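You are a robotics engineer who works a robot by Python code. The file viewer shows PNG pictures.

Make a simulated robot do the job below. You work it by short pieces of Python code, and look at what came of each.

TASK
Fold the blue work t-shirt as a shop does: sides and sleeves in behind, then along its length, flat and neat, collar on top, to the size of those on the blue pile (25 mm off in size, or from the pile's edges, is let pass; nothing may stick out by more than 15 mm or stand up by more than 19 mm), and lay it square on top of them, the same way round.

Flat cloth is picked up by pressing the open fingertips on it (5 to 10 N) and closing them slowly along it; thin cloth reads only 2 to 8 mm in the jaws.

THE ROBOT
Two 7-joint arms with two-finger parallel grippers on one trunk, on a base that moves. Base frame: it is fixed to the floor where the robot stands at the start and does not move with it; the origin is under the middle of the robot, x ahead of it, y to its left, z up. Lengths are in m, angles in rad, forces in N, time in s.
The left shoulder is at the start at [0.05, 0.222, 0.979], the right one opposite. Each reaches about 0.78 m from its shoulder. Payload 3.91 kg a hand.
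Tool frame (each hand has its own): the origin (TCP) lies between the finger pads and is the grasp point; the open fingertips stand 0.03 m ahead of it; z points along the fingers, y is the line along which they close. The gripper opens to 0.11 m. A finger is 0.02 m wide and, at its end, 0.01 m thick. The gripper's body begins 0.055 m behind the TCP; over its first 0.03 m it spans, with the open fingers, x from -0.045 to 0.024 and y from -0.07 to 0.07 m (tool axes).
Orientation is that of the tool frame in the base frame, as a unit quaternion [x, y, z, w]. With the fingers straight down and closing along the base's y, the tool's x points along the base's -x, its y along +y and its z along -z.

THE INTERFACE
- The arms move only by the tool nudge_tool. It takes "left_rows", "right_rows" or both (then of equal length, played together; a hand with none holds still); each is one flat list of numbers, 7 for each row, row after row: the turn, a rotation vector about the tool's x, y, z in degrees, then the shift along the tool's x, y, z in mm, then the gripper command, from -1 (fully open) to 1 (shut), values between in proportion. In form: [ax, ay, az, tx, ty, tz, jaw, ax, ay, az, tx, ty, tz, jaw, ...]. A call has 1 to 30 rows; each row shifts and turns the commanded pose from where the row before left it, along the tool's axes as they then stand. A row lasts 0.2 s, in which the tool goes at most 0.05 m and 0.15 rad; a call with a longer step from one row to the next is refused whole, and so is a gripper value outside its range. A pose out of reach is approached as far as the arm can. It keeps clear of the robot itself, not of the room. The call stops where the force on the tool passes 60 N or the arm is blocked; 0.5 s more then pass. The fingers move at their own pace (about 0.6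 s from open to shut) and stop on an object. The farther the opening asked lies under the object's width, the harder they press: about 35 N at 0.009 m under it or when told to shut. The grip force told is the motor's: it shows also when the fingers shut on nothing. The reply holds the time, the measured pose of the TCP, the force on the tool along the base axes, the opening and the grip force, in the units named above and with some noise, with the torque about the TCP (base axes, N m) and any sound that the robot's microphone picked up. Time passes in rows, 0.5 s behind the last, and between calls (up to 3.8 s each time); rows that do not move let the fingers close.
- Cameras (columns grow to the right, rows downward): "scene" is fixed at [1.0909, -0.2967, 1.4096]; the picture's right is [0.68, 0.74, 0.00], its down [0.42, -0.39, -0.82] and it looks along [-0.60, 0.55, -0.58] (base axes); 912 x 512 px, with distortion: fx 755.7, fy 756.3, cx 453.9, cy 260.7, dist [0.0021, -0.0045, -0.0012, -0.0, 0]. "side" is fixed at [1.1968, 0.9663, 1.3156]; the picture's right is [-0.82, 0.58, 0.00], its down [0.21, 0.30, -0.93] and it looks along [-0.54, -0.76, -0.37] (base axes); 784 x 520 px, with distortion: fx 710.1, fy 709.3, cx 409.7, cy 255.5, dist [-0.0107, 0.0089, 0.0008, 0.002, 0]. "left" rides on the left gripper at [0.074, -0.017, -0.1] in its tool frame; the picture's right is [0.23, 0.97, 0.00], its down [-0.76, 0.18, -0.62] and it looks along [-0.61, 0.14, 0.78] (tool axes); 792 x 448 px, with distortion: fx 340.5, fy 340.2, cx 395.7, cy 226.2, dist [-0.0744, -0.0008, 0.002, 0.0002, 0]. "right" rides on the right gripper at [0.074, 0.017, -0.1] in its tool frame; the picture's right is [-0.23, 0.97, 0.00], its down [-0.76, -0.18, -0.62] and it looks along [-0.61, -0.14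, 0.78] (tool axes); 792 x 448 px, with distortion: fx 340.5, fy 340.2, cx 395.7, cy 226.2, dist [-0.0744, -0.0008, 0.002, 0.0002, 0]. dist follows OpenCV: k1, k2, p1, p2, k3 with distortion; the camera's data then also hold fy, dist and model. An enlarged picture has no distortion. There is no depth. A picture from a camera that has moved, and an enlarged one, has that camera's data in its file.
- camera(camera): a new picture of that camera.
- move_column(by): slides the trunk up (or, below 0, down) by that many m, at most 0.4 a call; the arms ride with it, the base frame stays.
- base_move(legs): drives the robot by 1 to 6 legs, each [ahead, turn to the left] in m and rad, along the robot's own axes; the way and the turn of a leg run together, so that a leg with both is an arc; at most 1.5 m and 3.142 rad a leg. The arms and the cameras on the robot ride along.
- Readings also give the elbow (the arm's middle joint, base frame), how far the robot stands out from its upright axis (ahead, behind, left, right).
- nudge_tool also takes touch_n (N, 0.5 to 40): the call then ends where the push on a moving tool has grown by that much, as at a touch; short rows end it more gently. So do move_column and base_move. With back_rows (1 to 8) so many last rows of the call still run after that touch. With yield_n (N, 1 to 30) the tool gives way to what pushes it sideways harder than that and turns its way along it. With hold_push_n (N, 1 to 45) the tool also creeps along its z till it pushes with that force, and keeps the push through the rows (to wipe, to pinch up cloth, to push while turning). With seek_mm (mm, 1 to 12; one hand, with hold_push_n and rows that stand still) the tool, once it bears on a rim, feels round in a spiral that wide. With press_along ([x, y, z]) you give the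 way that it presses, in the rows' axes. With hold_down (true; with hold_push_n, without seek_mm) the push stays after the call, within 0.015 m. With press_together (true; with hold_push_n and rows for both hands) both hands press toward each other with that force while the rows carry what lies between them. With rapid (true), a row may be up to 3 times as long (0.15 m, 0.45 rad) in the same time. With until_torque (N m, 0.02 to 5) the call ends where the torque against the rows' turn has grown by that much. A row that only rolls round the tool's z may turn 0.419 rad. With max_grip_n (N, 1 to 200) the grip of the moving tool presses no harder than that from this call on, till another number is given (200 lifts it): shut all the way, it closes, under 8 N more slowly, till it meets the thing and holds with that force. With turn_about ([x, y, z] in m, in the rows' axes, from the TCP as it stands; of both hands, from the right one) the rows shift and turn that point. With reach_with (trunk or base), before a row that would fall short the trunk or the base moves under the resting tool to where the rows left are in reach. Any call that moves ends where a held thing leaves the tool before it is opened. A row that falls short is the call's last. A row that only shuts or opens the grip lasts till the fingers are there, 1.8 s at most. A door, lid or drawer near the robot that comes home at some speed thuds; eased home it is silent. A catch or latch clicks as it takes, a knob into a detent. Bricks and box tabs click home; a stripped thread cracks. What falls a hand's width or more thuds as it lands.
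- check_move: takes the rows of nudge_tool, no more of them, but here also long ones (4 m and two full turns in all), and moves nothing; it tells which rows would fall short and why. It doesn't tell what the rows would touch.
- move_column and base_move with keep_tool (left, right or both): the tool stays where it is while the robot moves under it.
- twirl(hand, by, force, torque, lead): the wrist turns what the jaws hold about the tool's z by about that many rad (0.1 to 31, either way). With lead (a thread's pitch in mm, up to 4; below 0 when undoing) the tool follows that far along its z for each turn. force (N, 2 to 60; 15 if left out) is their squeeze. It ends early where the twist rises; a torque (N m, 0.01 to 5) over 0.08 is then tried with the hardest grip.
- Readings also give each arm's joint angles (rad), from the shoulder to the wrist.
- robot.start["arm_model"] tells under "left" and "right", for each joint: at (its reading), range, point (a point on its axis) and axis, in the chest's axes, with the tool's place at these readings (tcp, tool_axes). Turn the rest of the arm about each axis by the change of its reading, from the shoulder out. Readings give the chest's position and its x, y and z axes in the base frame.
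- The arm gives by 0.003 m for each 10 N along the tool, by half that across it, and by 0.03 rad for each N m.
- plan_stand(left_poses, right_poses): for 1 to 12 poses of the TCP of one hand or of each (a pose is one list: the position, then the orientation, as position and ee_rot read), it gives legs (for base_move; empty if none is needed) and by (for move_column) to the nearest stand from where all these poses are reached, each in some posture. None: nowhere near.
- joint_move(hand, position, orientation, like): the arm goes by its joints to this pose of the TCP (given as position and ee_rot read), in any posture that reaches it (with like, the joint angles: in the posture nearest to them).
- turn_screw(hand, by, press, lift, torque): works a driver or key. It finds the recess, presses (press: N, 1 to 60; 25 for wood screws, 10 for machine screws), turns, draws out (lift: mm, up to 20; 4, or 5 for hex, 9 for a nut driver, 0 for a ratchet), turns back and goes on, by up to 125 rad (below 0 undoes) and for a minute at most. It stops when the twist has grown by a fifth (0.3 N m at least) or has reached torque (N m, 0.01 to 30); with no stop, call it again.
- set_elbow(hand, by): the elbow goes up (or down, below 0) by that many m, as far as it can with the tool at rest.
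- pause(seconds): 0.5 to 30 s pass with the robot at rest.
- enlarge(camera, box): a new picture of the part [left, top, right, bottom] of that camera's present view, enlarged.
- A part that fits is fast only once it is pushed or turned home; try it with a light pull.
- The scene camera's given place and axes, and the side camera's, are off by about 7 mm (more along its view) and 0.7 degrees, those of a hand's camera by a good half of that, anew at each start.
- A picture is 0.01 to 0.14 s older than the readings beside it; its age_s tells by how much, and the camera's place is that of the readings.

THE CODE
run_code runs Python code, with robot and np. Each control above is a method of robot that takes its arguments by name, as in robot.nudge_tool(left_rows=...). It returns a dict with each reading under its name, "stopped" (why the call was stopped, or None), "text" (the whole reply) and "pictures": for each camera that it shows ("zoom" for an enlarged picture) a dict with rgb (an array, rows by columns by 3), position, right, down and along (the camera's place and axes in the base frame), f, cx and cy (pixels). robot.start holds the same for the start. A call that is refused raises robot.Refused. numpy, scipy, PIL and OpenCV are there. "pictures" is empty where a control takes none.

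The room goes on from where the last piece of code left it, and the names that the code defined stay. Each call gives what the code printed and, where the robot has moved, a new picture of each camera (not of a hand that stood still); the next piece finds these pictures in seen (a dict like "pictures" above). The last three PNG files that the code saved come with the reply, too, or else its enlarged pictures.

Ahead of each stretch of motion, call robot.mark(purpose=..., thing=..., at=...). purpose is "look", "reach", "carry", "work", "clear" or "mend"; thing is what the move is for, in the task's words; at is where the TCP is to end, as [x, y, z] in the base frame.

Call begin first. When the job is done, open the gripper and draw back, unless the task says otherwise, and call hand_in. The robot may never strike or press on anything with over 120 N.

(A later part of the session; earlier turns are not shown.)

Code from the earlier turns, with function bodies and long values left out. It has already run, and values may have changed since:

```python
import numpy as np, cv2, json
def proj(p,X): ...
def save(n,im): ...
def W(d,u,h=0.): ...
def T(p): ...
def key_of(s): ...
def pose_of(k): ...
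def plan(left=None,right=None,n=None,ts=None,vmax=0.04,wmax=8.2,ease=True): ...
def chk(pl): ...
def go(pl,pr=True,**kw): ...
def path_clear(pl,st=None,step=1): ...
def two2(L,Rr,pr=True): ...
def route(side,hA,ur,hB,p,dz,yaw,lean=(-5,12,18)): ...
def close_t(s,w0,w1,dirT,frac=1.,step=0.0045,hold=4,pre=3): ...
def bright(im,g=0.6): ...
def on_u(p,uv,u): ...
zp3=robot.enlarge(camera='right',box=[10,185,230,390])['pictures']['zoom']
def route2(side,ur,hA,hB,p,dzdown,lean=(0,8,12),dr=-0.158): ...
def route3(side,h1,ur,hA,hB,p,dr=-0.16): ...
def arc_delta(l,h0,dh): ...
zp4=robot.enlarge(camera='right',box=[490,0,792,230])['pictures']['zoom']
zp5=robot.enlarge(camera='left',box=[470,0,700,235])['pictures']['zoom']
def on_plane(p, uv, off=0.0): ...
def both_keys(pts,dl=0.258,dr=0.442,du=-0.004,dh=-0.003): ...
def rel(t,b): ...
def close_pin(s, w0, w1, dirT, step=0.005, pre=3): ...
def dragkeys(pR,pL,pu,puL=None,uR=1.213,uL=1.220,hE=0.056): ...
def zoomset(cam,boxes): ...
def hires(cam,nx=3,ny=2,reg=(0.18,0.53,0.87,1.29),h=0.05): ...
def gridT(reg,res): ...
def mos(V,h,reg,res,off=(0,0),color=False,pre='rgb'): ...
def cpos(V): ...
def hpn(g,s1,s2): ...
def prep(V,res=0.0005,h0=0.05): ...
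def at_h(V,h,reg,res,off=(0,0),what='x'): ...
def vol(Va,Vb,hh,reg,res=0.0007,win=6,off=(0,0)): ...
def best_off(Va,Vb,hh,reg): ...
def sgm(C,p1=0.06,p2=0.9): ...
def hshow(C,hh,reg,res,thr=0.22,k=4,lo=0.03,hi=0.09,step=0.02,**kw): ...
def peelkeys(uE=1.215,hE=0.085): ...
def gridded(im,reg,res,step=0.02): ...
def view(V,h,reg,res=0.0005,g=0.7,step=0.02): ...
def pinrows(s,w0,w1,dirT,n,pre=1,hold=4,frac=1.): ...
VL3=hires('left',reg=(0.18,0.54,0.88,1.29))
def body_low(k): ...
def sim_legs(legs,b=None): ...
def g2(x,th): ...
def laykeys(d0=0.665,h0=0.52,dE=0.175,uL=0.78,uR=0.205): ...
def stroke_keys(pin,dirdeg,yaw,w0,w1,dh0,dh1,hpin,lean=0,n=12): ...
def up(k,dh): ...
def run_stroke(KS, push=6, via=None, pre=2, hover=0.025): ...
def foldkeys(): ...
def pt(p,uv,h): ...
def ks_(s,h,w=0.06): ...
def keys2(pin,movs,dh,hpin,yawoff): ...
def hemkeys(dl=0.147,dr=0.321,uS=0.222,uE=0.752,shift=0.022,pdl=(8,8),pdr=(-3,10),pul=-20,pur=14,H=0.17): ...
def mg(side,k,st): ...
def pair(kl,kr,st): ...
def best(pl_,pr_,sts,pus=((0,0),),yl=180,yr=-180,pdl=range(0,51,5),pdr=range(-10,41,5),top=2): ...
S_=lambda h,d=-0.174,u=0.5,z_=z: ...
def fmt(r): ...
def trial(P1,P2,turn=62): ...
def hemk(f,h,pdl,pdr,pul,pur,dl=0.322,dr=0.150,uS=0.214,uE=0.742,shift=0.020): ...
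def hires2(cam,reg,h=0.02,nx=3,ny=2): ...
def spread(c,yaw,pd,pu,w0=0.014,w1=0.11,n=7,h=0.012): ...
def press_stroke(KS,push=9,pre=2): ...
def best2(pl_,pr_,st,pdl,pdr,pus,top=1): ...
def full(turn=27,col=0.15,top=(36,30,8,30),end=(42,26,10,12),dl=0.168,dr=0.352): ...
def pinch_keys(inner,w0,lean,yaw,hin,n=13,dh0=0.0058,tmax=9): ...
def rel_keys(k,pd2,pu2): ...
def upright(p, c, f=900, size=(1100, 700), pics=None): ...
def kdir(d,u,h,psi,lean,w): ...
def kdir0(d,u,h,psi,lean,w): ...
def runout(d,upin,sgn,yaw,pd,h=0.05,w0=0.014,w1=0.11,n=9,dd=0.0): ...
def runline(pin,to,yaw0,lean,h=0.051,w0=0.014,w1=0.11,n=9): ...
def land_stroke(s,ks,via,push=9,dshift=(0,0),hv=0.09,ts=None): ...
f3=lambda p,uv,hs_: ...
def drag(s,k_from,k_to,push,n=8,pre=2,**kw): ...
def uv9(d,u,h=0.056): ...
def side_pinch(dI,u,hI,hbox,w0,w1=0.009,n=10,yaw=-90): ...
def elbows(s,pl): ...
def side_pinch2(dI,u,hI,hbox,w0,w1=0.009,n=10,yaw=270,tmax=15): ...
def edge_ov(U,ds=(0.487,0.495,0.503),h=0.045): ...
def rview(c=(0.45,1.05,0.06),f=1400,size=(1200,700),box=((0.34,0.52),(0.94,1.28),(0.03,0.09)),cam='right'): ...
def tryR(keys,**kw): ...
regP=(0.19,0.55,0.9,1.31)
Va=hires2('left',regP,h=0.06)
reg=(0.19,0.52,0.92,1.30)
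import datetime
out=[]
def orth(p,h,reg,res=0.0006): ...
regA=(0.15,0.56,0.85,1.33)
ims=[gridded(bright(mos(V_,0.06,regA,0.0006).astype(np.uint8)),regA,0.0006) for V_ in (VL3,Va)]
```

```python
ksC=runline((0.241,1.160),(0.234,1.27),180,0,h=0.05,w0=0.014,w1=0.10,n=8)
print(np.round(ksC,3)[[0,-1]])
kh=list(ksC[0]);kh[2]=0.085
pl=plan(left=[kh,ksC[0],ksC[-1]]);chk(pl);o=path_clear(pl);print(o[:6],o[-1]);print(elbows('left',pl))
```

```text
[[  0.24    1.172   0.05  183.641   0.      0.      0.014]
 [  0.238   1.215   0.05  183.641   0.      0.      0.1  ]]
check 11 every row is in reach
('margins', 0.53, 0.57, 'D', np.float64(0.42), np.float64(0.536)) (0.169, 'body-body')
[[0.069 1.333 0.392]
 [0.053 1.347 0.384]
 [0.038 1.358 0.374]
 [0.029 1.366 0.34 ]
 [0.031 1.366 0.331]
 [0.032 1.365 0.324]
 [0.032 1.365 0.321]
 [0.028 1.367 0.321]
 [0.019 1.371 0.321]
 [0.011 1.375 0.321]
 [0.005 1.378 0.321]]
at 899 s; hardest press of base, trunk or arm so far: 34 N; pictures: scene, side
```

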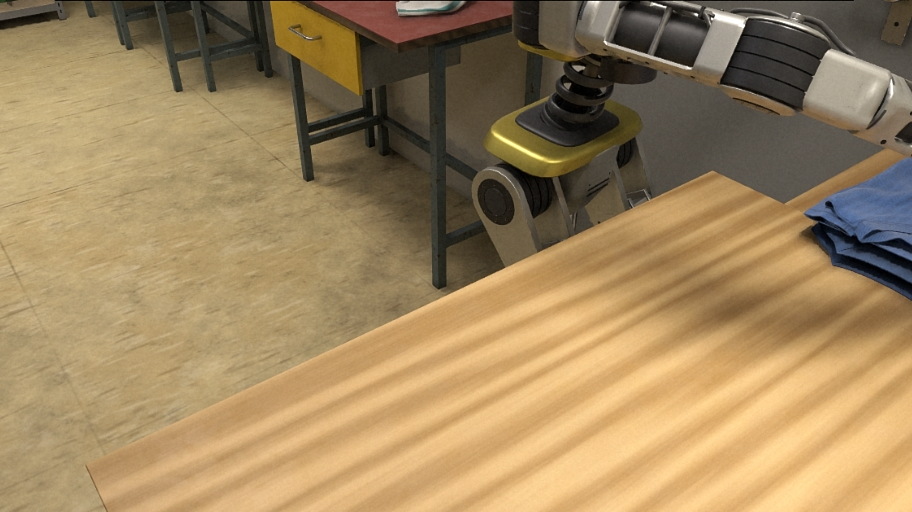

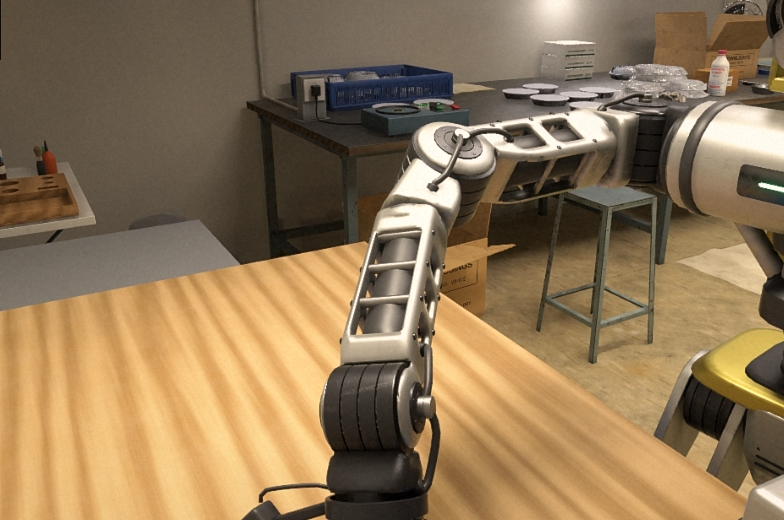

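```python
kc=key_of('right');kR=kdir(0.478,0.865,0.10,-10,55,0.11)
pl=plan(right=[up(kc,0.045),kdir(0.478,0.93,0.115,-18,43,0.04),kR]);chk(pl);o=path_clear(pl);print(o[:6],o[-1]);print([body_low(k)[2] for k in pl['keys']['right']]);print(np.round(np.array(pl['keys']['right'])[:,[0,1,2,6]],3))
robot.mark(purpose='clear',thing='far shoulder of the blue work t-shirt',at=[float(x) for x in pose_of(kR)[0]])
r=go(pl)
U2=rview(f=1600);save('r.png',edge_ov(U2))
Vc=hires2('left',regP,h=0.06)
save('o.png',gridded(bright(mos(Vc,0.06,reg,0.0004).astype(np.uint8)),reg,0.0004))
```

```text
check 9 every row is in reach
('margins', 0.55, 0.64, 'D', np.float64(0.444), np.float64(0.534)) (0.146, 'body-body')
[np.float64(0.096), np.float64(0.111), np.float64(0.125), np.float64(0.134), np.float64(0.134), np.float64(0.126), np.float64(0.115), np.float64(0.103), np.float64(0.091)]
[[0.48  0.994 0.061 0.   ]
 [0.48  0.994 0.076 0.   ]
 [0.48  0.994 0.091 0.   ]
 [0.479 0.985 0.103 0.005]
 [0.478 0.952 0.113 0.025]
 [0.478 0.922 0.115 0.047]
 [0.478 0.898 0.112 0.07 ]
 [0.478 0.879 0.106 0.093]
 [0.478 0.865 0.1   0.11 ]]
t 902.0 stopped None base [-0.125  0.873  7.58 ] chest z 1.1278
  left tip [0.3456 1.1697 0.1694] w 0.11 g 0.0 F [-0.1, 1.7, -1.4] q [1.826, 0.782, -1.74, 1.545, -1.428, 1.529, 0.625]
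  right tip [0.4765 0.8638 0.096 ] w 0.11 g 0.1 F [-1.4, 1.0, 1.0] q [1.395, 0.66, -1.625, 1.199, -0.766, 0.77, 0.394]
at 902 s; hardest press of base, trunk or arm so far: 34 N; pictures: scene, right, side, r.png, o.png
```

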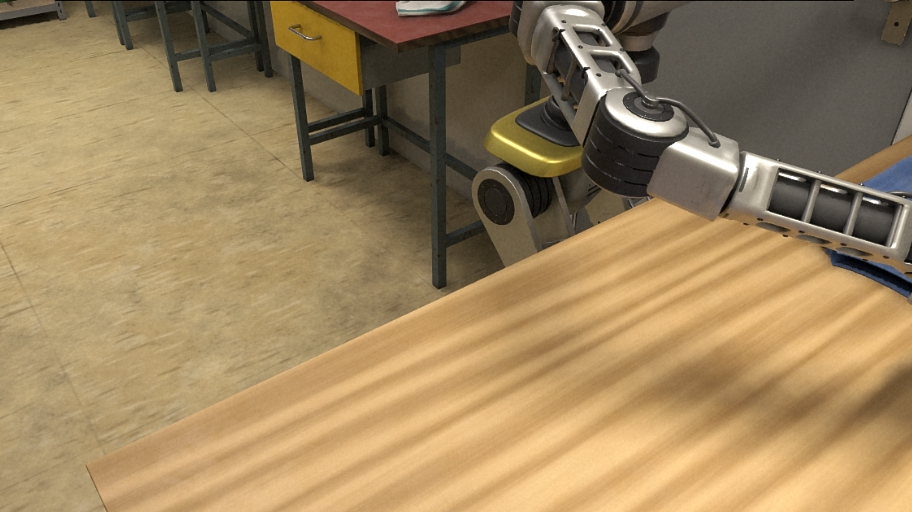

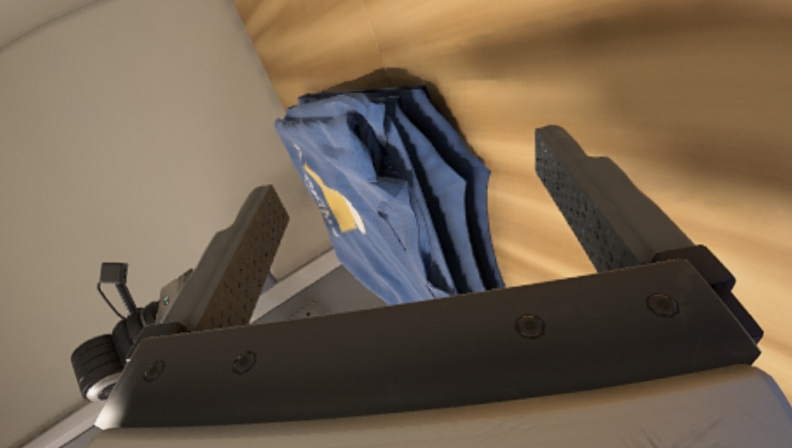

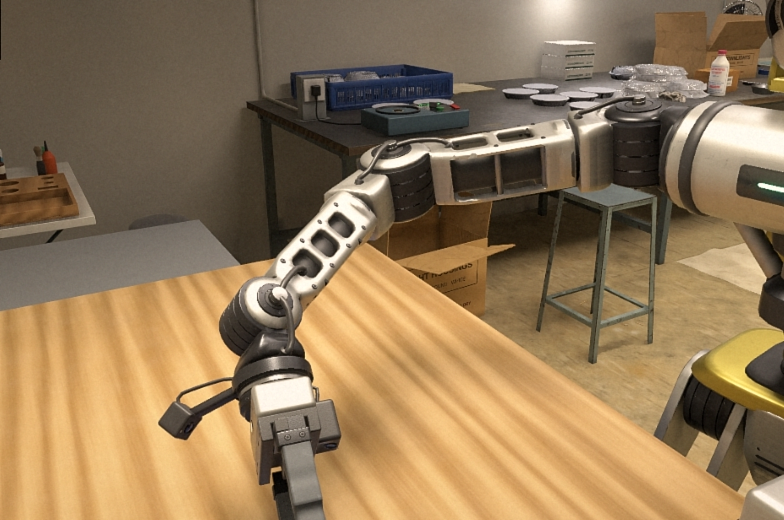

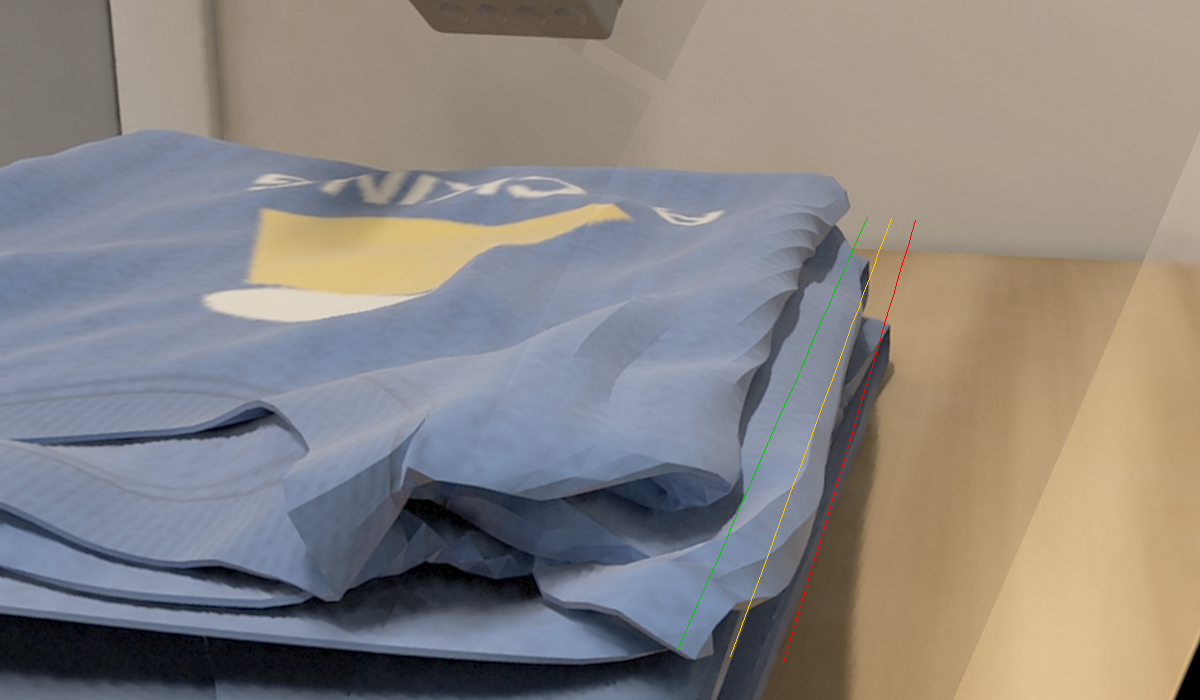

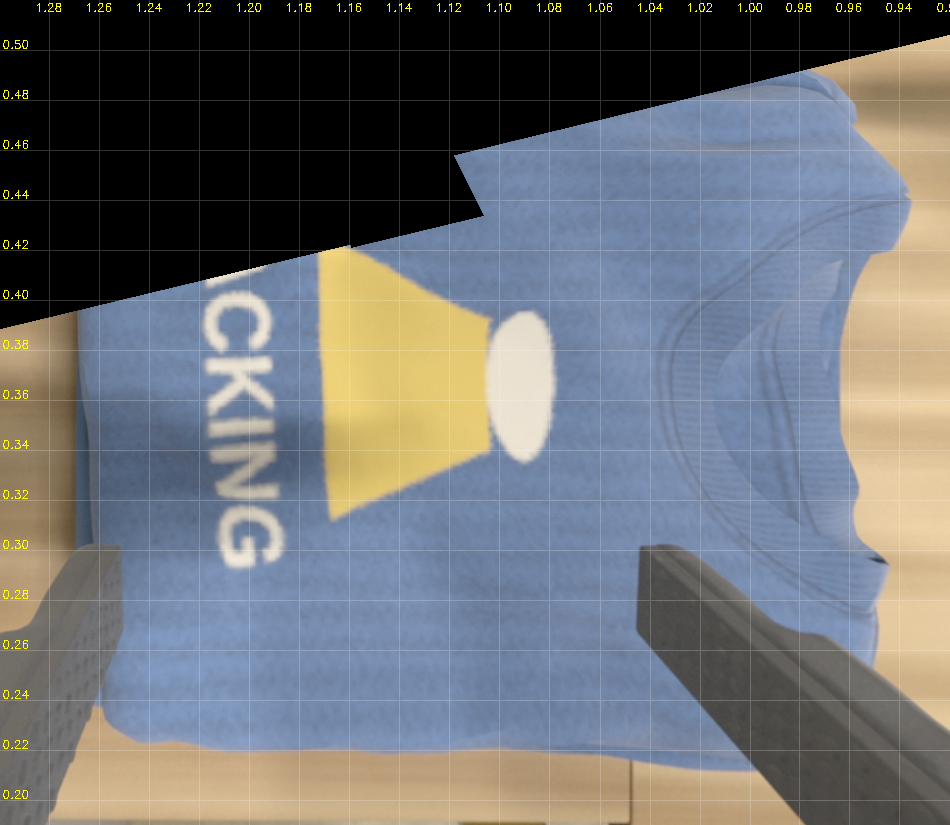

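```python
hs=[0.05,0.06,0.065,0.07,0.075,0.08]
for nm,uv in [('near nose sil',(155,130)),('near side sil',(20,160)),('nose mid',(380,169)),('nose',(520,166)),('far nose',(825,175)),('far nose2',(848,197)),('ridge',(630,300)),('ridge2',(520,342)),('ridge3',(370,372)),('neck rib',(265,402)),('seam',(425,418)),('seam2',(410,468)),('neck tip',(335,598)),('sh corner',(735,485)),('sh',(670,463)),('yel corner',(612,204)),('hem c',(700,657)),('hem out',(812,520))]:
    print(nm,f3(U2,uv,hs))
```

```text
near nose sil [(0.178, 1.352, 0.05), (0.211, 1.295, 0.06), (0.227, 1.266, 0.065), (0.243, 1.237, 0.07), (0.26, 1.209, 0.075), (0.276, 1.18, 0.08)]
near side sil [(0.165, 1.273, 0.05), (0.199, 1.223, 0.06), (0.216, 1.198, 0.065), (0.233, 1.173, 0.07), (0.25, 1.148, 0.075), (0.267, 1.123, 0.08)]
nose mid [(0.306, 1.289, 0.05), (0.327, 1.237, 0.06), (0.337, 1.212, 0.065), (0.347, 1.186, 0.07), (0.358, 1.16, 0.075), (0.368, 1.134, 0.08)]
nose [(0.354, 1.307, 0.05), (0.371, 1.254, 0.06), (0.379, 1.228, 0.065), (0.387, 1.201, 0.07), (0.395, 1.174, 0.075), (0.403, 1.148, 0.08)]
far nose [(0.468, 1.317, 0.05), (0.473, 1.263, 0.06), (0.476, 1.236, 0.065), (0.479, 1.209, 0.07), (0.482, 1.181, 0.075), (0.485, 1.155, 0.08)]
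far nose2 [(0.48, 1.278, 0.05), (0.484, 1.227, 0.06), (0.487, 1.202, 0.065), (0.489, 1.177, 0.07), (0.491, 1.152, 0.075), (0.493, 1.126, 0.08)]
ridge [(0.439, 1.128, 0.05), (0.447, 1.091, 0.06), (0.451, 1.073, 0.065), (0.455, 1.055, 0.07), (0.46, 1.036, 0.075), (0.464, 1.018, 0.08)]
ridge2 [(0.422, 1.084, 0.05), (0.432, 1.052, 0.06), (0.437, 1.035, 0.065), (0.442, 1.019, 0.07), (0.447, 1.003, 0.075), (0.452, 0.987, 0.08)]
ridge3 [(0.397, 1.053, 0.05), (0.409, 1.024, 0.06), (0.415, 1.009, 0.065), (0.421, 0.994, 0.07), (0.427, 0.98, 0.075), (0.433, 0.965, 0.08)]
neck rib [(0.383, 1.028, 0.05), (0.397, 1.001, 0.06), (0.403, 0.988, 0.065), (0.41, 0.974, 0.07), (0.417, 0.961, 0.075), (0.424, 0.947, 0.08)]
seam [(0.419, 1.027, 0.05), (0.429, 1.0, 0.06), (0.434, 0.986, 0.065), (0.44, 0.973, 0.07), (0.445, 0.959, 0.075), (0.45, 0.946, 0.08)]
seam2 [(0.426, 1.0, 0.05), (0.436, 0.975, 0.06), (0.441, 0.963, 0.065), (0.445, 0.951, 0.07), (0.45, 0.938, 0.075), (0.455, 0.926, 0.08)]
neck tip [(0.435, 0.945, 0.05), (0.443, 0.925, 0.06), (0.448, 0.915, 0.065), (0.452, 0.906, 0.07), (0.457, 0.896, 0.075), (0.461, 0.886, 0.08)]
sh corner [(0.486, 1.006, 0.05), (0.49, 0.981, 0.06), (0.492, 0.968, 0.065), (0.494, 0.956, 0.07), (0.496, 0.943, 0.075), (0.498, 0.931, 0.08)]
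sh [(0.473, 1.014, 0.05), (0.478, 0.988, 0.06), (0.48, 0.975, 0.065), (0.483, 0.962, 0.07), (0.486, 0.949, 0.075), (0.488, 0.936, 0.08)]
yel corner [(0.405, 1.247, 0.05), (0.416, 1.199, 0.06), (0.422, 1.175, 0.065), (0.428, 1.152, 0.07), (0.434, 1.128, 0.075), (0.439, 1.104, 0.08)]
hem c [(0.492, 0.939, 0.05), (0.496, 0.92, 0.06), (0.497, 0.911, 0.065), (0.499, 0.901, 0.07), (0.501, 0.892, 0.075), (0.503, 0.883, 0.08)]
hem out [(0.502, 0.993, 0.05), (0.504, 0.969, 0.06), (0.506, 0.957, 0.065), (0.507, 0.945, 0.07), (0.508, 0.933, 0.075), (0.509, 0.921, 0.08)]
at 902 s; hardest press of base, trunk or arm so far: 34 N; pictures: none, as the robot has not moved
```

```python
def zoom_at(cam,pts,m=12):
    p=robot.camera(camera=cam)['pictures'][cam];uv=proj(p,np.array([W(*q) for q in pts]));Hh,Ww=p['rgb'].shape[:2]
    x0,y0=np.maximum(uv.min(0)-m,0);x1,y1=np.minimum(uv.max(0)+m,[Ww,Hh])
    return robot.enlarge(camera=cam,box=[int(x0),int(y0),int(x1),int(y1)])['pictures']['zoom']
zL=zoom_at('left',[(0.26,0.92,0.04),(0.48,0.92,0.04),(0.26,0.99,0.07),(0.48,0.99,0.07)])
Ur=rview(c=(0.38,0.94,0.045),f=1300,size=(1300,600),box=((0.24,0.5),(0.9,1.0),(0.0,0.08)))
save('a.png',cv2.resize(bright(zL['rgb']),None,fx=1.5,fy=1.5));save('b.png',bright(Ur['rgb']))
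print(zL['rgb'].shape)
```

```text
(447, 792, 3)
at 902 s; hardest press of base, trunk or arm so far: 34 N; pictures: a.png, b.png
```

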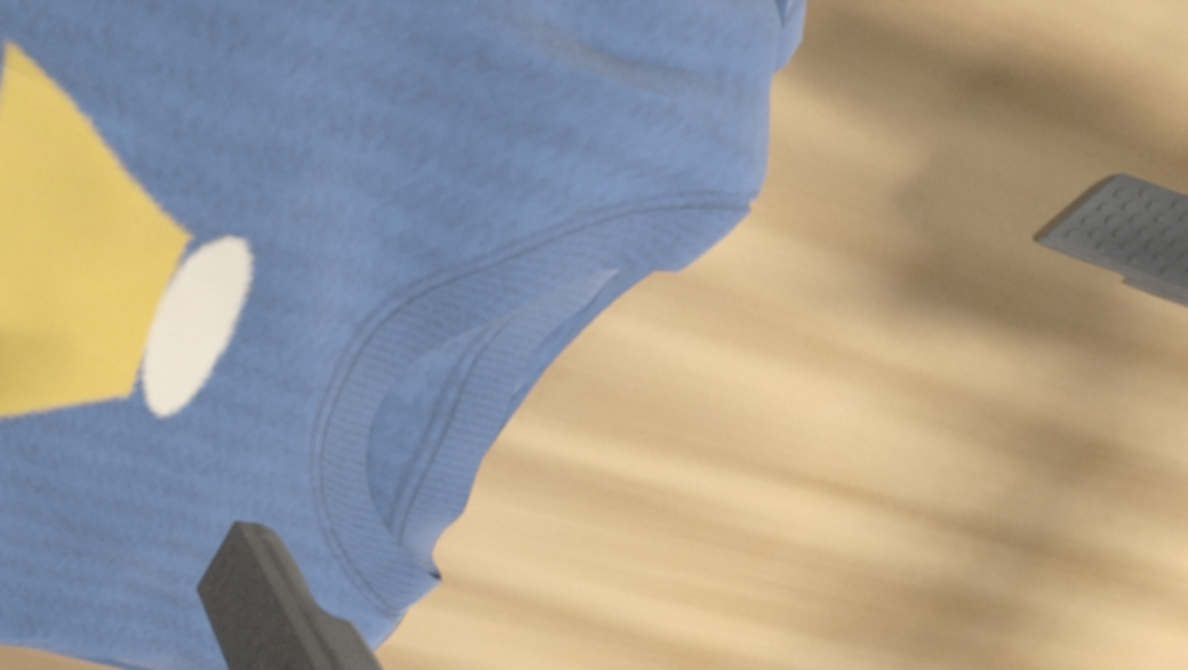

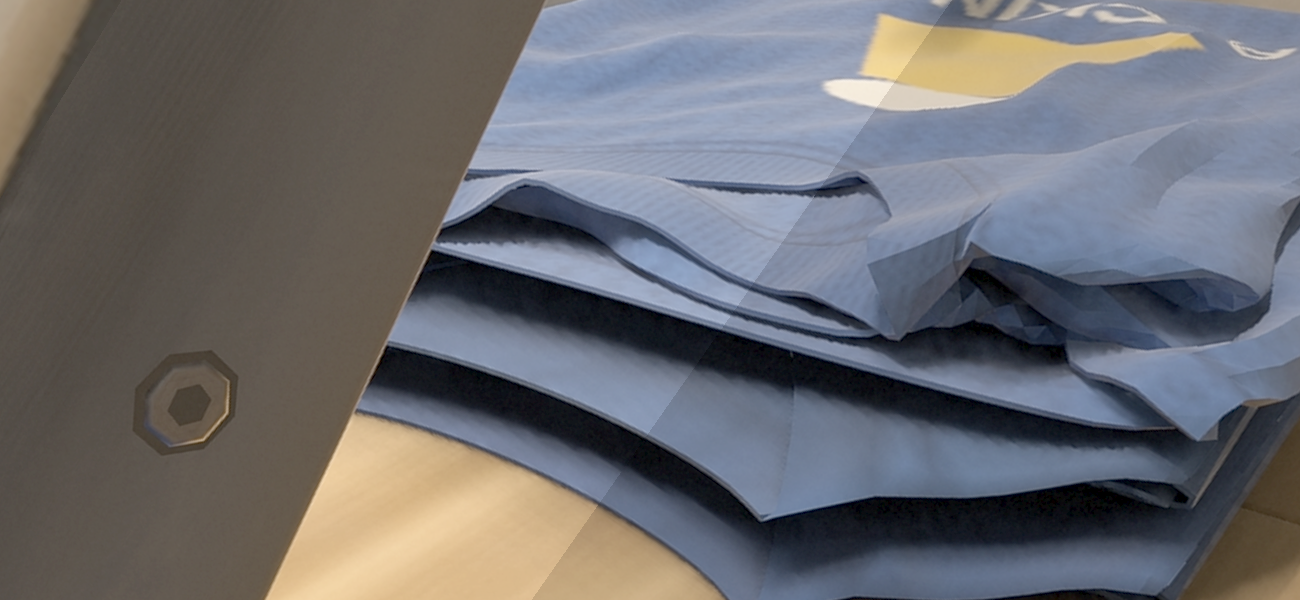

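```python
hs=[0.02,0.025,0.03,0.04,0.045,0.05,0.06,0.07]
for nm,uv in [('pile neck',(765,519)),('hem mid',(800,353)),('hem near',(440,250)),('hem far',(1130,428)),('hem c',(1200,440)),('neck tip',(897,338)),('seam',(968,250)),('back rib',(700,280)),('back rib hump',(530,186))]:
    print(nm,f3(Ur,uv,hs))
for nm,uv in [('seam',(750,205)),('tip?',(678,270)),('near tip',(440,577)),('back rib',(512,415))]:
    print(nm,f3(zL,(uv[0]/1.5,uv[1]/1.5),hs))
```

```text
pile neck [(0.424, 0.916, 0.02), (0.428, 0.91, 0.025), (0.432, 0.903, 0.03), (0.439, 0.89, 0.04), (0.443, 0.884, 0.045), (0.447, 0.877, 0.05), (0.455, 0.864, 0.06), (0.462, 0.851, 0.07)]
hem mid [(0.394, 0.981, 0.02), (0.399, 0.972, 0.025), (0.404, 0.964, 0.03), (0.413, 0.946, 0.04), (0.418, 0.937, 0.045), (0.423, 0.928, 0.05), (0.433, 0.91, 0.06), (0.443, 0.892, 0.07)]
hem near [(0.278, 0.978, 0.02), (0.287, 0.969, 0.025), (0.297, 0.961, 0.03), (0.315, 0.943, 0.04), (0.324, 0.934, 0.045), (0.333, 0.925, 0.05), (0.351, 0.908, 0.06), (0.37, 0.89, 0.07)]
hem far [(0.468, 0.992, 0.02), (0.471, 0.982, 0.025), (0.473, 0.973, 0.03), (0.477, 0.955, 0.04), (0.479, 0.945, 0.045), (0.482, 0.936, 0.05), (0.486, 0.917, 0.06), (0.49, 0.899, 0.07)]
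hem c [(0.482, 0.995, 0.02), (0.483, 0.986, 0.025), (0.485, 0.976, 0.03), (0.489, 0.958, 0.04), (0.49, 0.948, 0.045), (0.492, 0.939, 0.05), (0.495, 0.92, 0.06), (0.499, 0.901, 0.07)]
neck tip [(0.409, 1.002, 0.02), (0.413, 0.993, 0.025), (0.417, 0.983, 0.03), (0.426, 0.964, 0.04), (0.43, 0.954, 0.045), (0.435, 0.944, 0.05), (0.444, 0.925, 0.06), (0.452, 0.906, 0.07)]
seam [(0.399, 1.067, 0.02), (0.404, 1.054, 0.025), (0.408, 1.042, 0.03), (0.418, 1.018, 0.04), (0.423, 1.006, 0.045), (0.427, 0.995, 0.05), (0.437, 0.971, 0.06), (0.446, 0.946, 0.07)]
back rib [(0.35, 1.004, 0.02), (0.356, 0.994, 0.025), (0.363, 0.984, 0.03), (0.376, 0.965, 0.04), (0.383, 0.955, 0.045), (0.389, 0.945, 0.05), (0.402, 0.926, 0.06), (0.415, 0.907, 0.07)]
back rib hump [(0.262, 1.035, 0.02), (0.272, 1.024, 0.025), (0.282, 1.013, 0.03), (0.301, 0.992, 0.04), (0.311, 0.981, 0.045), (0.321, 0.97, 0.05), (0.34, 0.948, 0.06), (0.359, 0.926, 0.07)]
seam [(0.447, 0.896, 0.02), (0.446, 0.901, 0.025), (0.445, 0.906, 0.03), (0.444, 0.916, 0.04), (0.443, 0.921, 0.045), (0.443, 0.926, 0.05), (0.441, 0.937, 0.06), (0.44, 0.947, 0.07)]
tip? [(0.422, 0.904, 0.02), (0.422, 0.909, 0.025), (0.422, 0.914, 0.03), (0.421, 0.924, 0.04), (0.421, 0.929, 0.045), (0.421, 0.934, 0.05), (0.42, 0.944, 0.06), (0.42, 0.954, 0.07)]
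near tip [(0.277, 0.907, 0.02), (0.28, 0.912, 0.025), (0.282, 0.917, 0.03), (0.287, 0.926, 0.04), (0.289, 0.931, 0.045), (0.291, 0.936, 0.05), (0.296, 0.946, 0.06), (0.3, 0.956, 0.07)]
back rib [(0.358, 0.928, 0.02), (0.359, 0.932, 0.025), (0.359, 0.937, 0.03), (0.361, 0.946, 0.04), (0.362, 0.951, 0.045), (0.363, 0.955, 0.05), (0.365, 0.964, 0.06), (0.367, 0.974, 0.07)]
at 902 s; hardest press of base, trunk or arm so far: 34 N; pictures: none, as the robot has not moved
```

```python
for yaw in(-270,-90):
  for pu in (5,12):
    kD=[0.36,0.973,0.05,yaw,0,pu,0.11];kh=up(kD,0.045);kE=list(kD);kE[1]-=0.02
    pl,o=tryR([[0.43,0.89,0.135,(yaw-190)/2,3,30,0.11],kh,kD,kE]);print(yaw,pu,pl['n'],o)
    if not isinstance(o,str): chk(pl)
```

```text
-270 5 38 (0.3, 0.505, (0.088, 'body-wrist'))
Traceback (most recent call last):
  File "code417", line 5, in <module>
    if not isinstance(o,str): chk(pl)
                              ~~~^^^^
  File "code17", line 29, in chk
    t=robot.check_move(**{s+'_rows':flat(r) for s,r in pl['rows'].items()})['text'];print('check',pl['n'],t);return t
      ~~~~~~~~~~~~~~~~^^^^^^^^^^^^^^^^^^^^^^^^^^^^^^^^^^^^^^^^^^^^^^^^^^^^^
Refused: rows must be a list of 7 to 210 entries
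at 902 s; hardest press of base, trunk or arm so far: 34 N; pictures: none, as the robot has not moved
```

```python
for yaw in(-270,-90):
  for pu in (6,):
    kD=[0.36,0.973,0.05,yaw,0,pu,0.11];kh=up(kD,0.045);kE=list(kD);kE[1]-=0.02
    pl,o=tryR([[0.425,0.895,0.13,(yaw-190)/2,4,30,0.11],kh]);print(yaw,pu,pl['n'],o)
    if not isinstance(o,str): chk(pl);print(elbows('right',pl)[-1])
    K=np.array(pl['keys']['right'])
    print([round(float(min(T(pose_of(k)[0]+pose_of(k)[1]@np.array([0,y,0.03]))[2] for y in(-0.065,0.065))),3) for k in K])
```

```text
-270 6 15 (0.33, 0.5, (0.095, 'body-wrist'))
check 15 every row is in reach
[0.23  0.717 0.423]
[0.05, 0.057, 0.067, 0.076, 0.086, 0.095, 0.103, 0.108, 0.112, 0.113, 0.112, 0.108, 0.104, 0.099, 0.095]
-90 6 18 (0.52, 0.5, (0.046, 'body-cam'))
check 18 every row is in reach
[0.251 0.683 0.32 ]
[0.048, 0.055, 0.062, 0.07, 0.078, 0.087, 0.095, 0.102, 0.108, 0.112, 0.115, 0.115, 0.114, 0.111, 0.108, 0.103, 0.099, 0.095]
at 902 s; hardest press of base, trunk or arm so far: 34 N; pictures: scene, side
```

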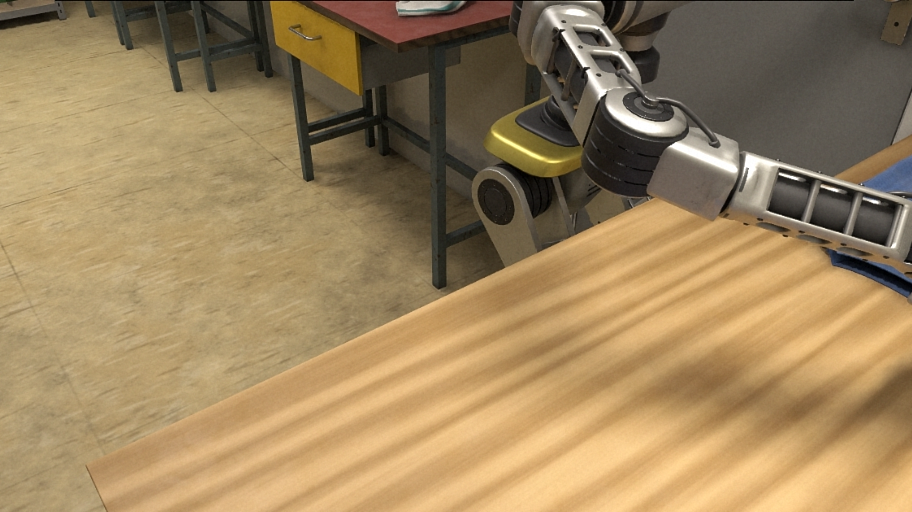

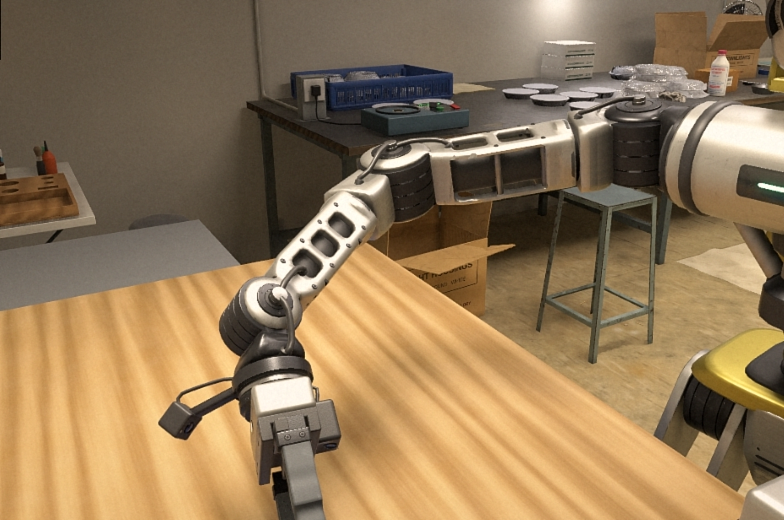

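```python
kD=[0.36,0.973,0.05,-270,0,6,0.11];kh=up(kD,0.045)
pl,o=tryR([[0.425,0.895,0.13,-230,4,30,0.11],kh])
robot.mark(purpose='reach',thing='collar of the blue work t-shirt',at=[float(x) for x in pose_of(kD)[0]])
r=go(pl)
VRa=hires2('right',(0.19,0.52,0.88,1.31),h=0.05)
regC=(0.19,0.52,0.89,1.07)
a=gridded(bright(mos(VRa,0.05,regC,0.0004).astype(np.uint8)),regC,0.0004)
zs_=robot.enlarge(camera='scene',box=[790,150,912,290])['pictures']['zoom']
save('o.png',a);save('s.png',bright(zs_['rgb']));print(T(VRa['base']['position']))
```

```text
t 905.5 stopped None base [-0.125  0.873  7.58 ] chest z 1.1284
  left tip [0.3456 1.1697 0.1694] w 0.11 g 0.1 F [-0.6, 0.7, -1.7] q [1.826, 0.782, -1.74, 1.545, -1.429, 1.527, 0.625]
  right tip [0.3599 0.9735 0.095 ] w 0.11 g 0.1 F [-0.8, -0.4, 1.3] q [1.988, -0.066, -2.313, 1.225, -0.771, 0.997, 2.609]
[0.34184732 0.88705172 0.2166    ]
at 905 s; hardest press of base, trunk or arm so far: 34 N; pictures: scene, right, side, o.png, s.png
```

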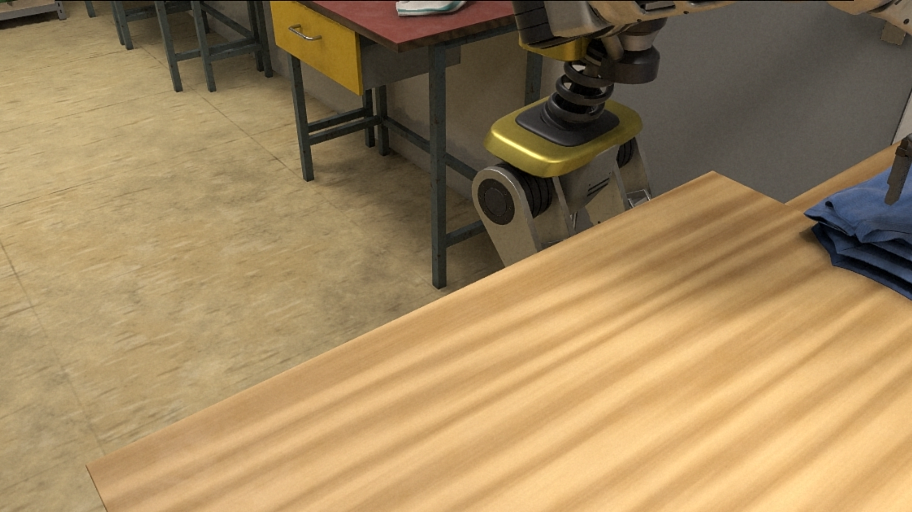

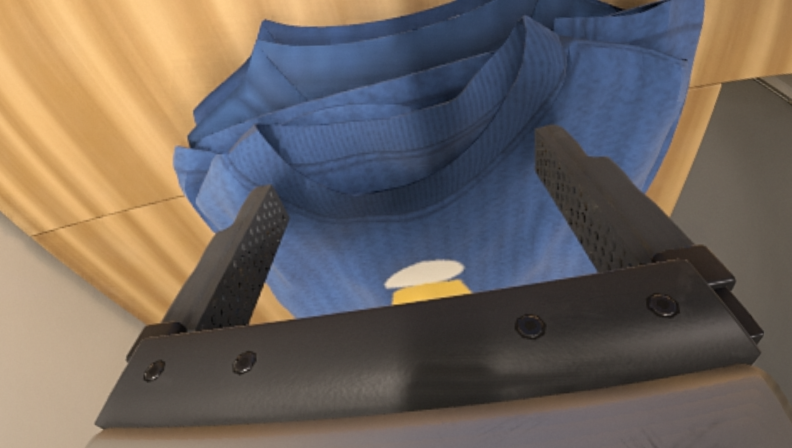

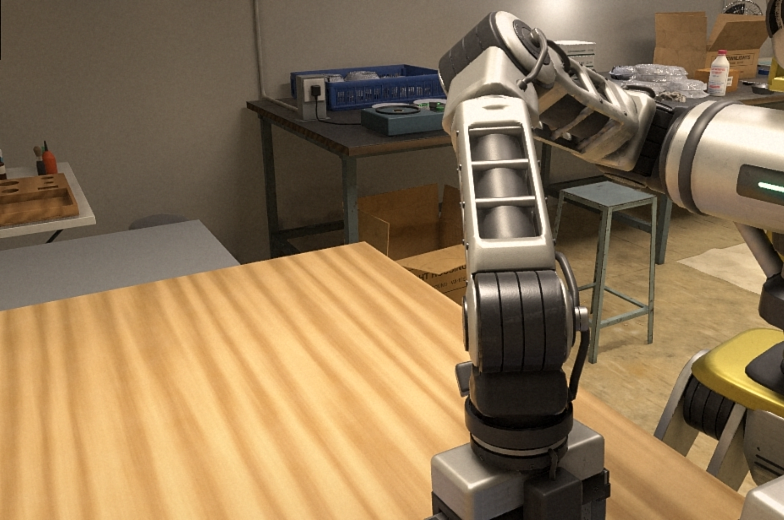

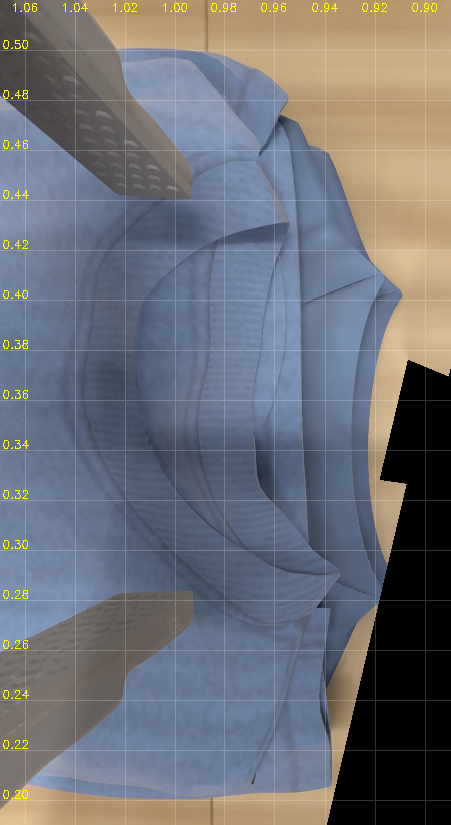

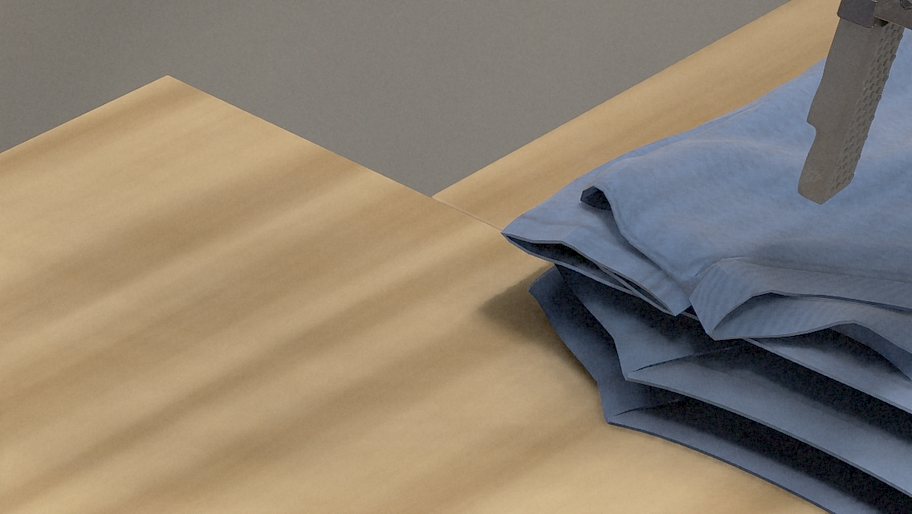

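```python
kA=np.array([0.36,0.978,0.047,-264.5,0,6,0.11]);kB=np.array([0.359,0.958,0.047,-268,0,6,0.11])
ks=[list(kA+(kB-kA)*f) for f in np.linspace(0,1,7)]
robot.mark(purpose='work',thing='draw the collar half of the blue work t-shirt out to the length of the pile',at=[float(x) for x in pose_of(kB)[0]])
r=press_stroke({'right':ks},push=6,pre=3)
VRb=hires2('right',(0.19,0.52,0.88,1.31),h=0.05)
b=gridded(bright(mos(VRb,0.05,regC,0.0004).astype(np.uint8)),regC,0.0004)
Vd_=hires2('left',regP,h=0.06);regD=(0.19,0.52,0.90,1.30)
c=gridded(bright(mos(Vd_,0.06,regD,0.0004).astype(np.uint8)),regD,0.0004)
zs_=robot.enlarge(camera='scene',box=[790,150,912,290])['pictures']['zoom']
save('o.png',np.hstack([a,b]));save('s.png',bright(zs_['rgb']));save('l.png',c)
```

```text
t 909.2 stopped None base [-0.125  0.873  7.58 ] chest z 1.1277
  left tip [0.3454 1.1697 0.1694] w 0.11 g 0.1 F [-0.2, 0.2, -1.3] q [1.826, 0.782, -1.74, 1.545, -1.428, 1.529, 0.625]
  right tip [0.3586 0.9595 0.0438] w 0.1097 g 0.0 F [0.1, 3.2, 4.9] q [1.883, -0.028, -2.321, 1.258, -0.892, 0.915, 2.611]
at 909 s; hardest press of base, trunk or arm so far: 34 N; pictures: scene, right, side, o.png, s.png, l.png
```

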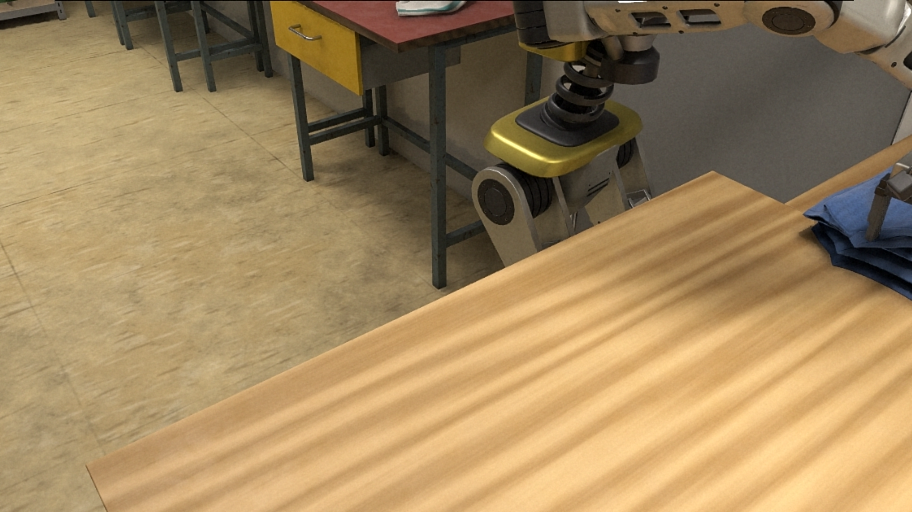

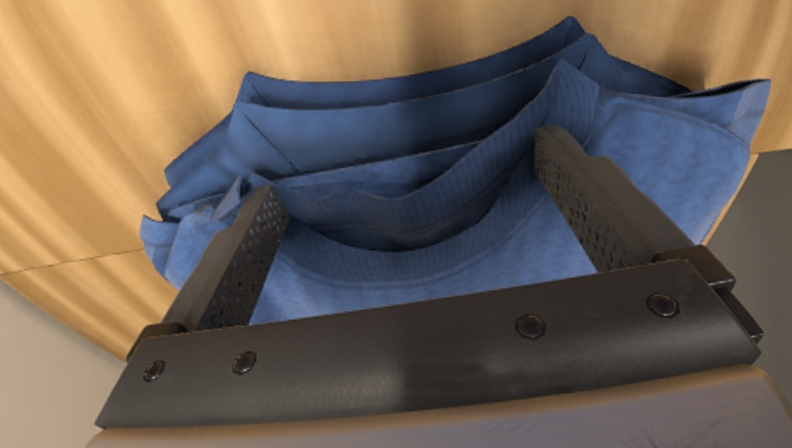

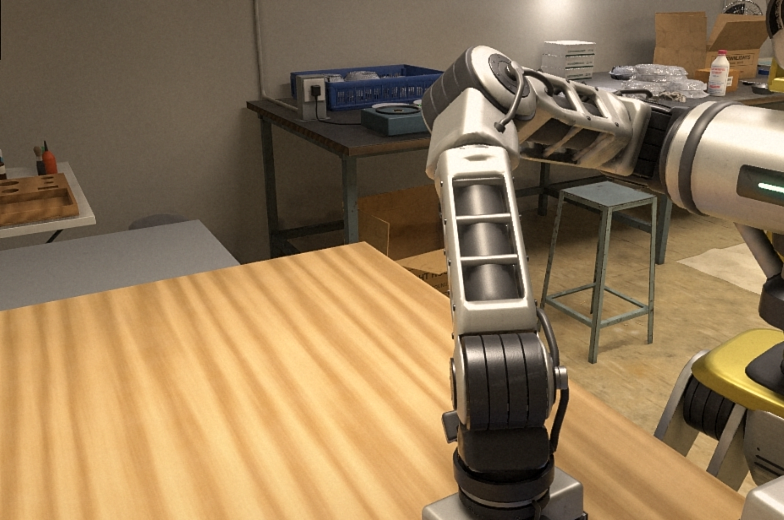

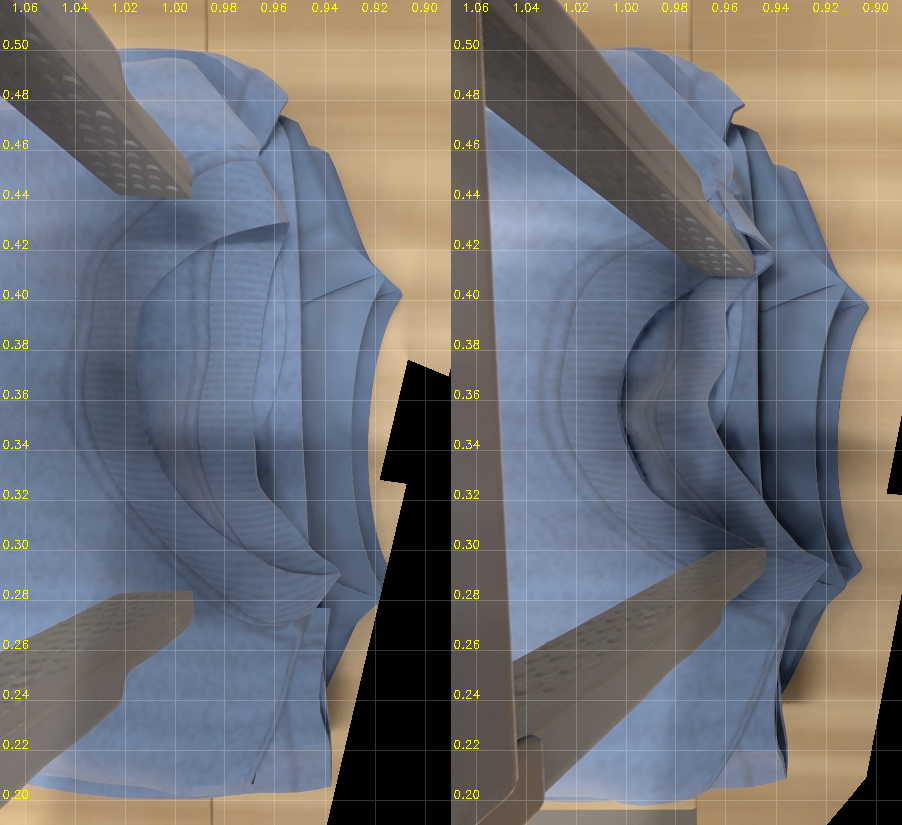

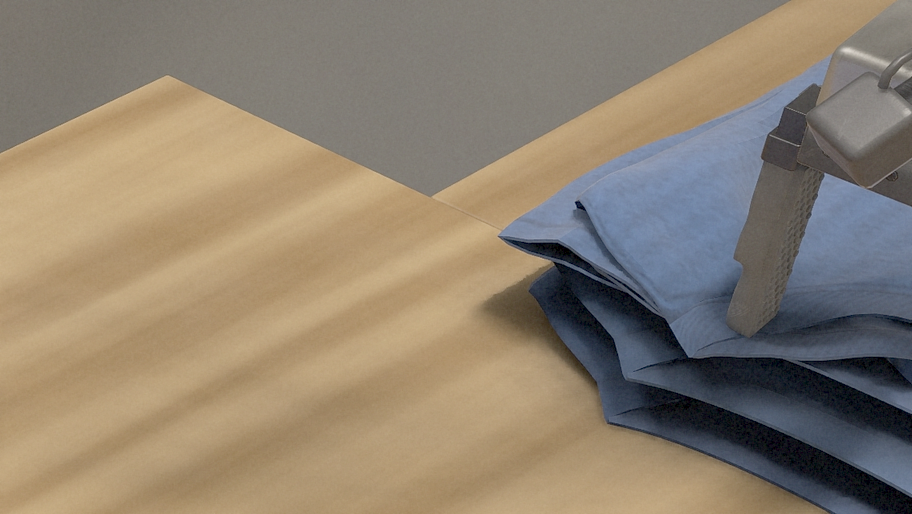

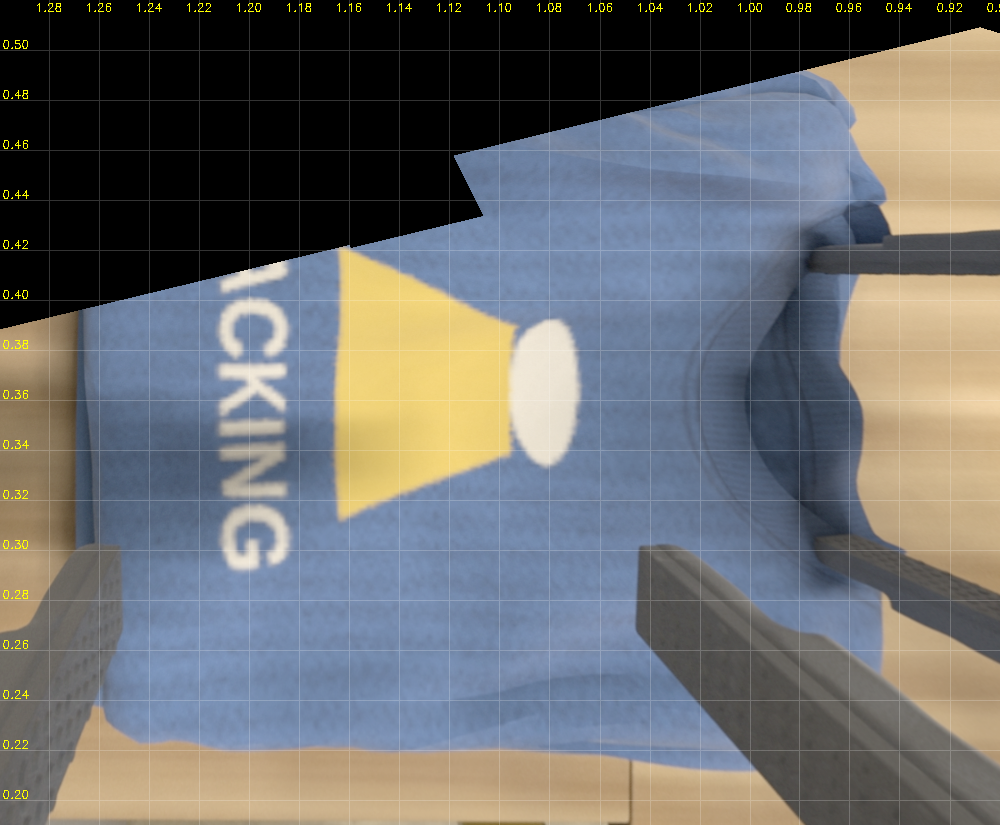

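```python
z1_=robot.enlarge(camera='right',box=[130,110,400,290])['pictures']['zoom']
z2_b=robot.enlarge(camera='right',box=[440,30,740,230])['pictures']['zoom']
z3_b=zoom_at('left',[(0.38,0.93,0.04),(0.48,0.93,0.04),(0.38,1.01,0.07),(0.48,1.01,0.07)])
save('a.png',bright(z1_['rgb'],0.5));save('b.png',bright(z2_b['rgb'],0.5));save('c.png',bright(z3_b['rgb'],0.5))
H=np.array([(0.203,0.937),(0.29,0.931),(0.42,0.95),(0.488,0.957),(0.499,0.98),(0.497,1.05),(0.492,1.12),(0.487,1.2),(0.478,1.262),(0.46,1.27),(0.39,1.269),(0.30,1.263),(0.24,1.259),(0.224,1.245),(0.22,1.2),(0.205,1.0)])
for an in np.arange(-5,6,1.):
    c_,s_=np.cos(np.radians(an)),np.sin(np.radians(an));Q=H@np.array([[c_,-s_],[s_,c_]]);e=np.ptp(Q,axis=0);print(an,e.round(3),round(e.prod(),4))
```

```text
-5.0 [0.297 0.354] 0.1052
-4.0 [0.295 0.35 ] 0.1032
-3.0 [0.295 0.347] 0.1024
-2.0 [0.295 0.345] 0.1015
-1.0 [0.295 0.342] 0.1009
0.0 [0.296 0.339] 0.1003
1.0 [0.297 0.336] 0.0998
2.0 [0.298 0.334] 0.0995
3.0 [0.3   0.332] 0.0995
4.0 [0.302 0.331] 0.0998
5.0 [0.306 0.331] 0.1013
at 909 s; hardest press of base, trunk or arm so far: 34 N; pictures: a.png, b.png, c.png
```

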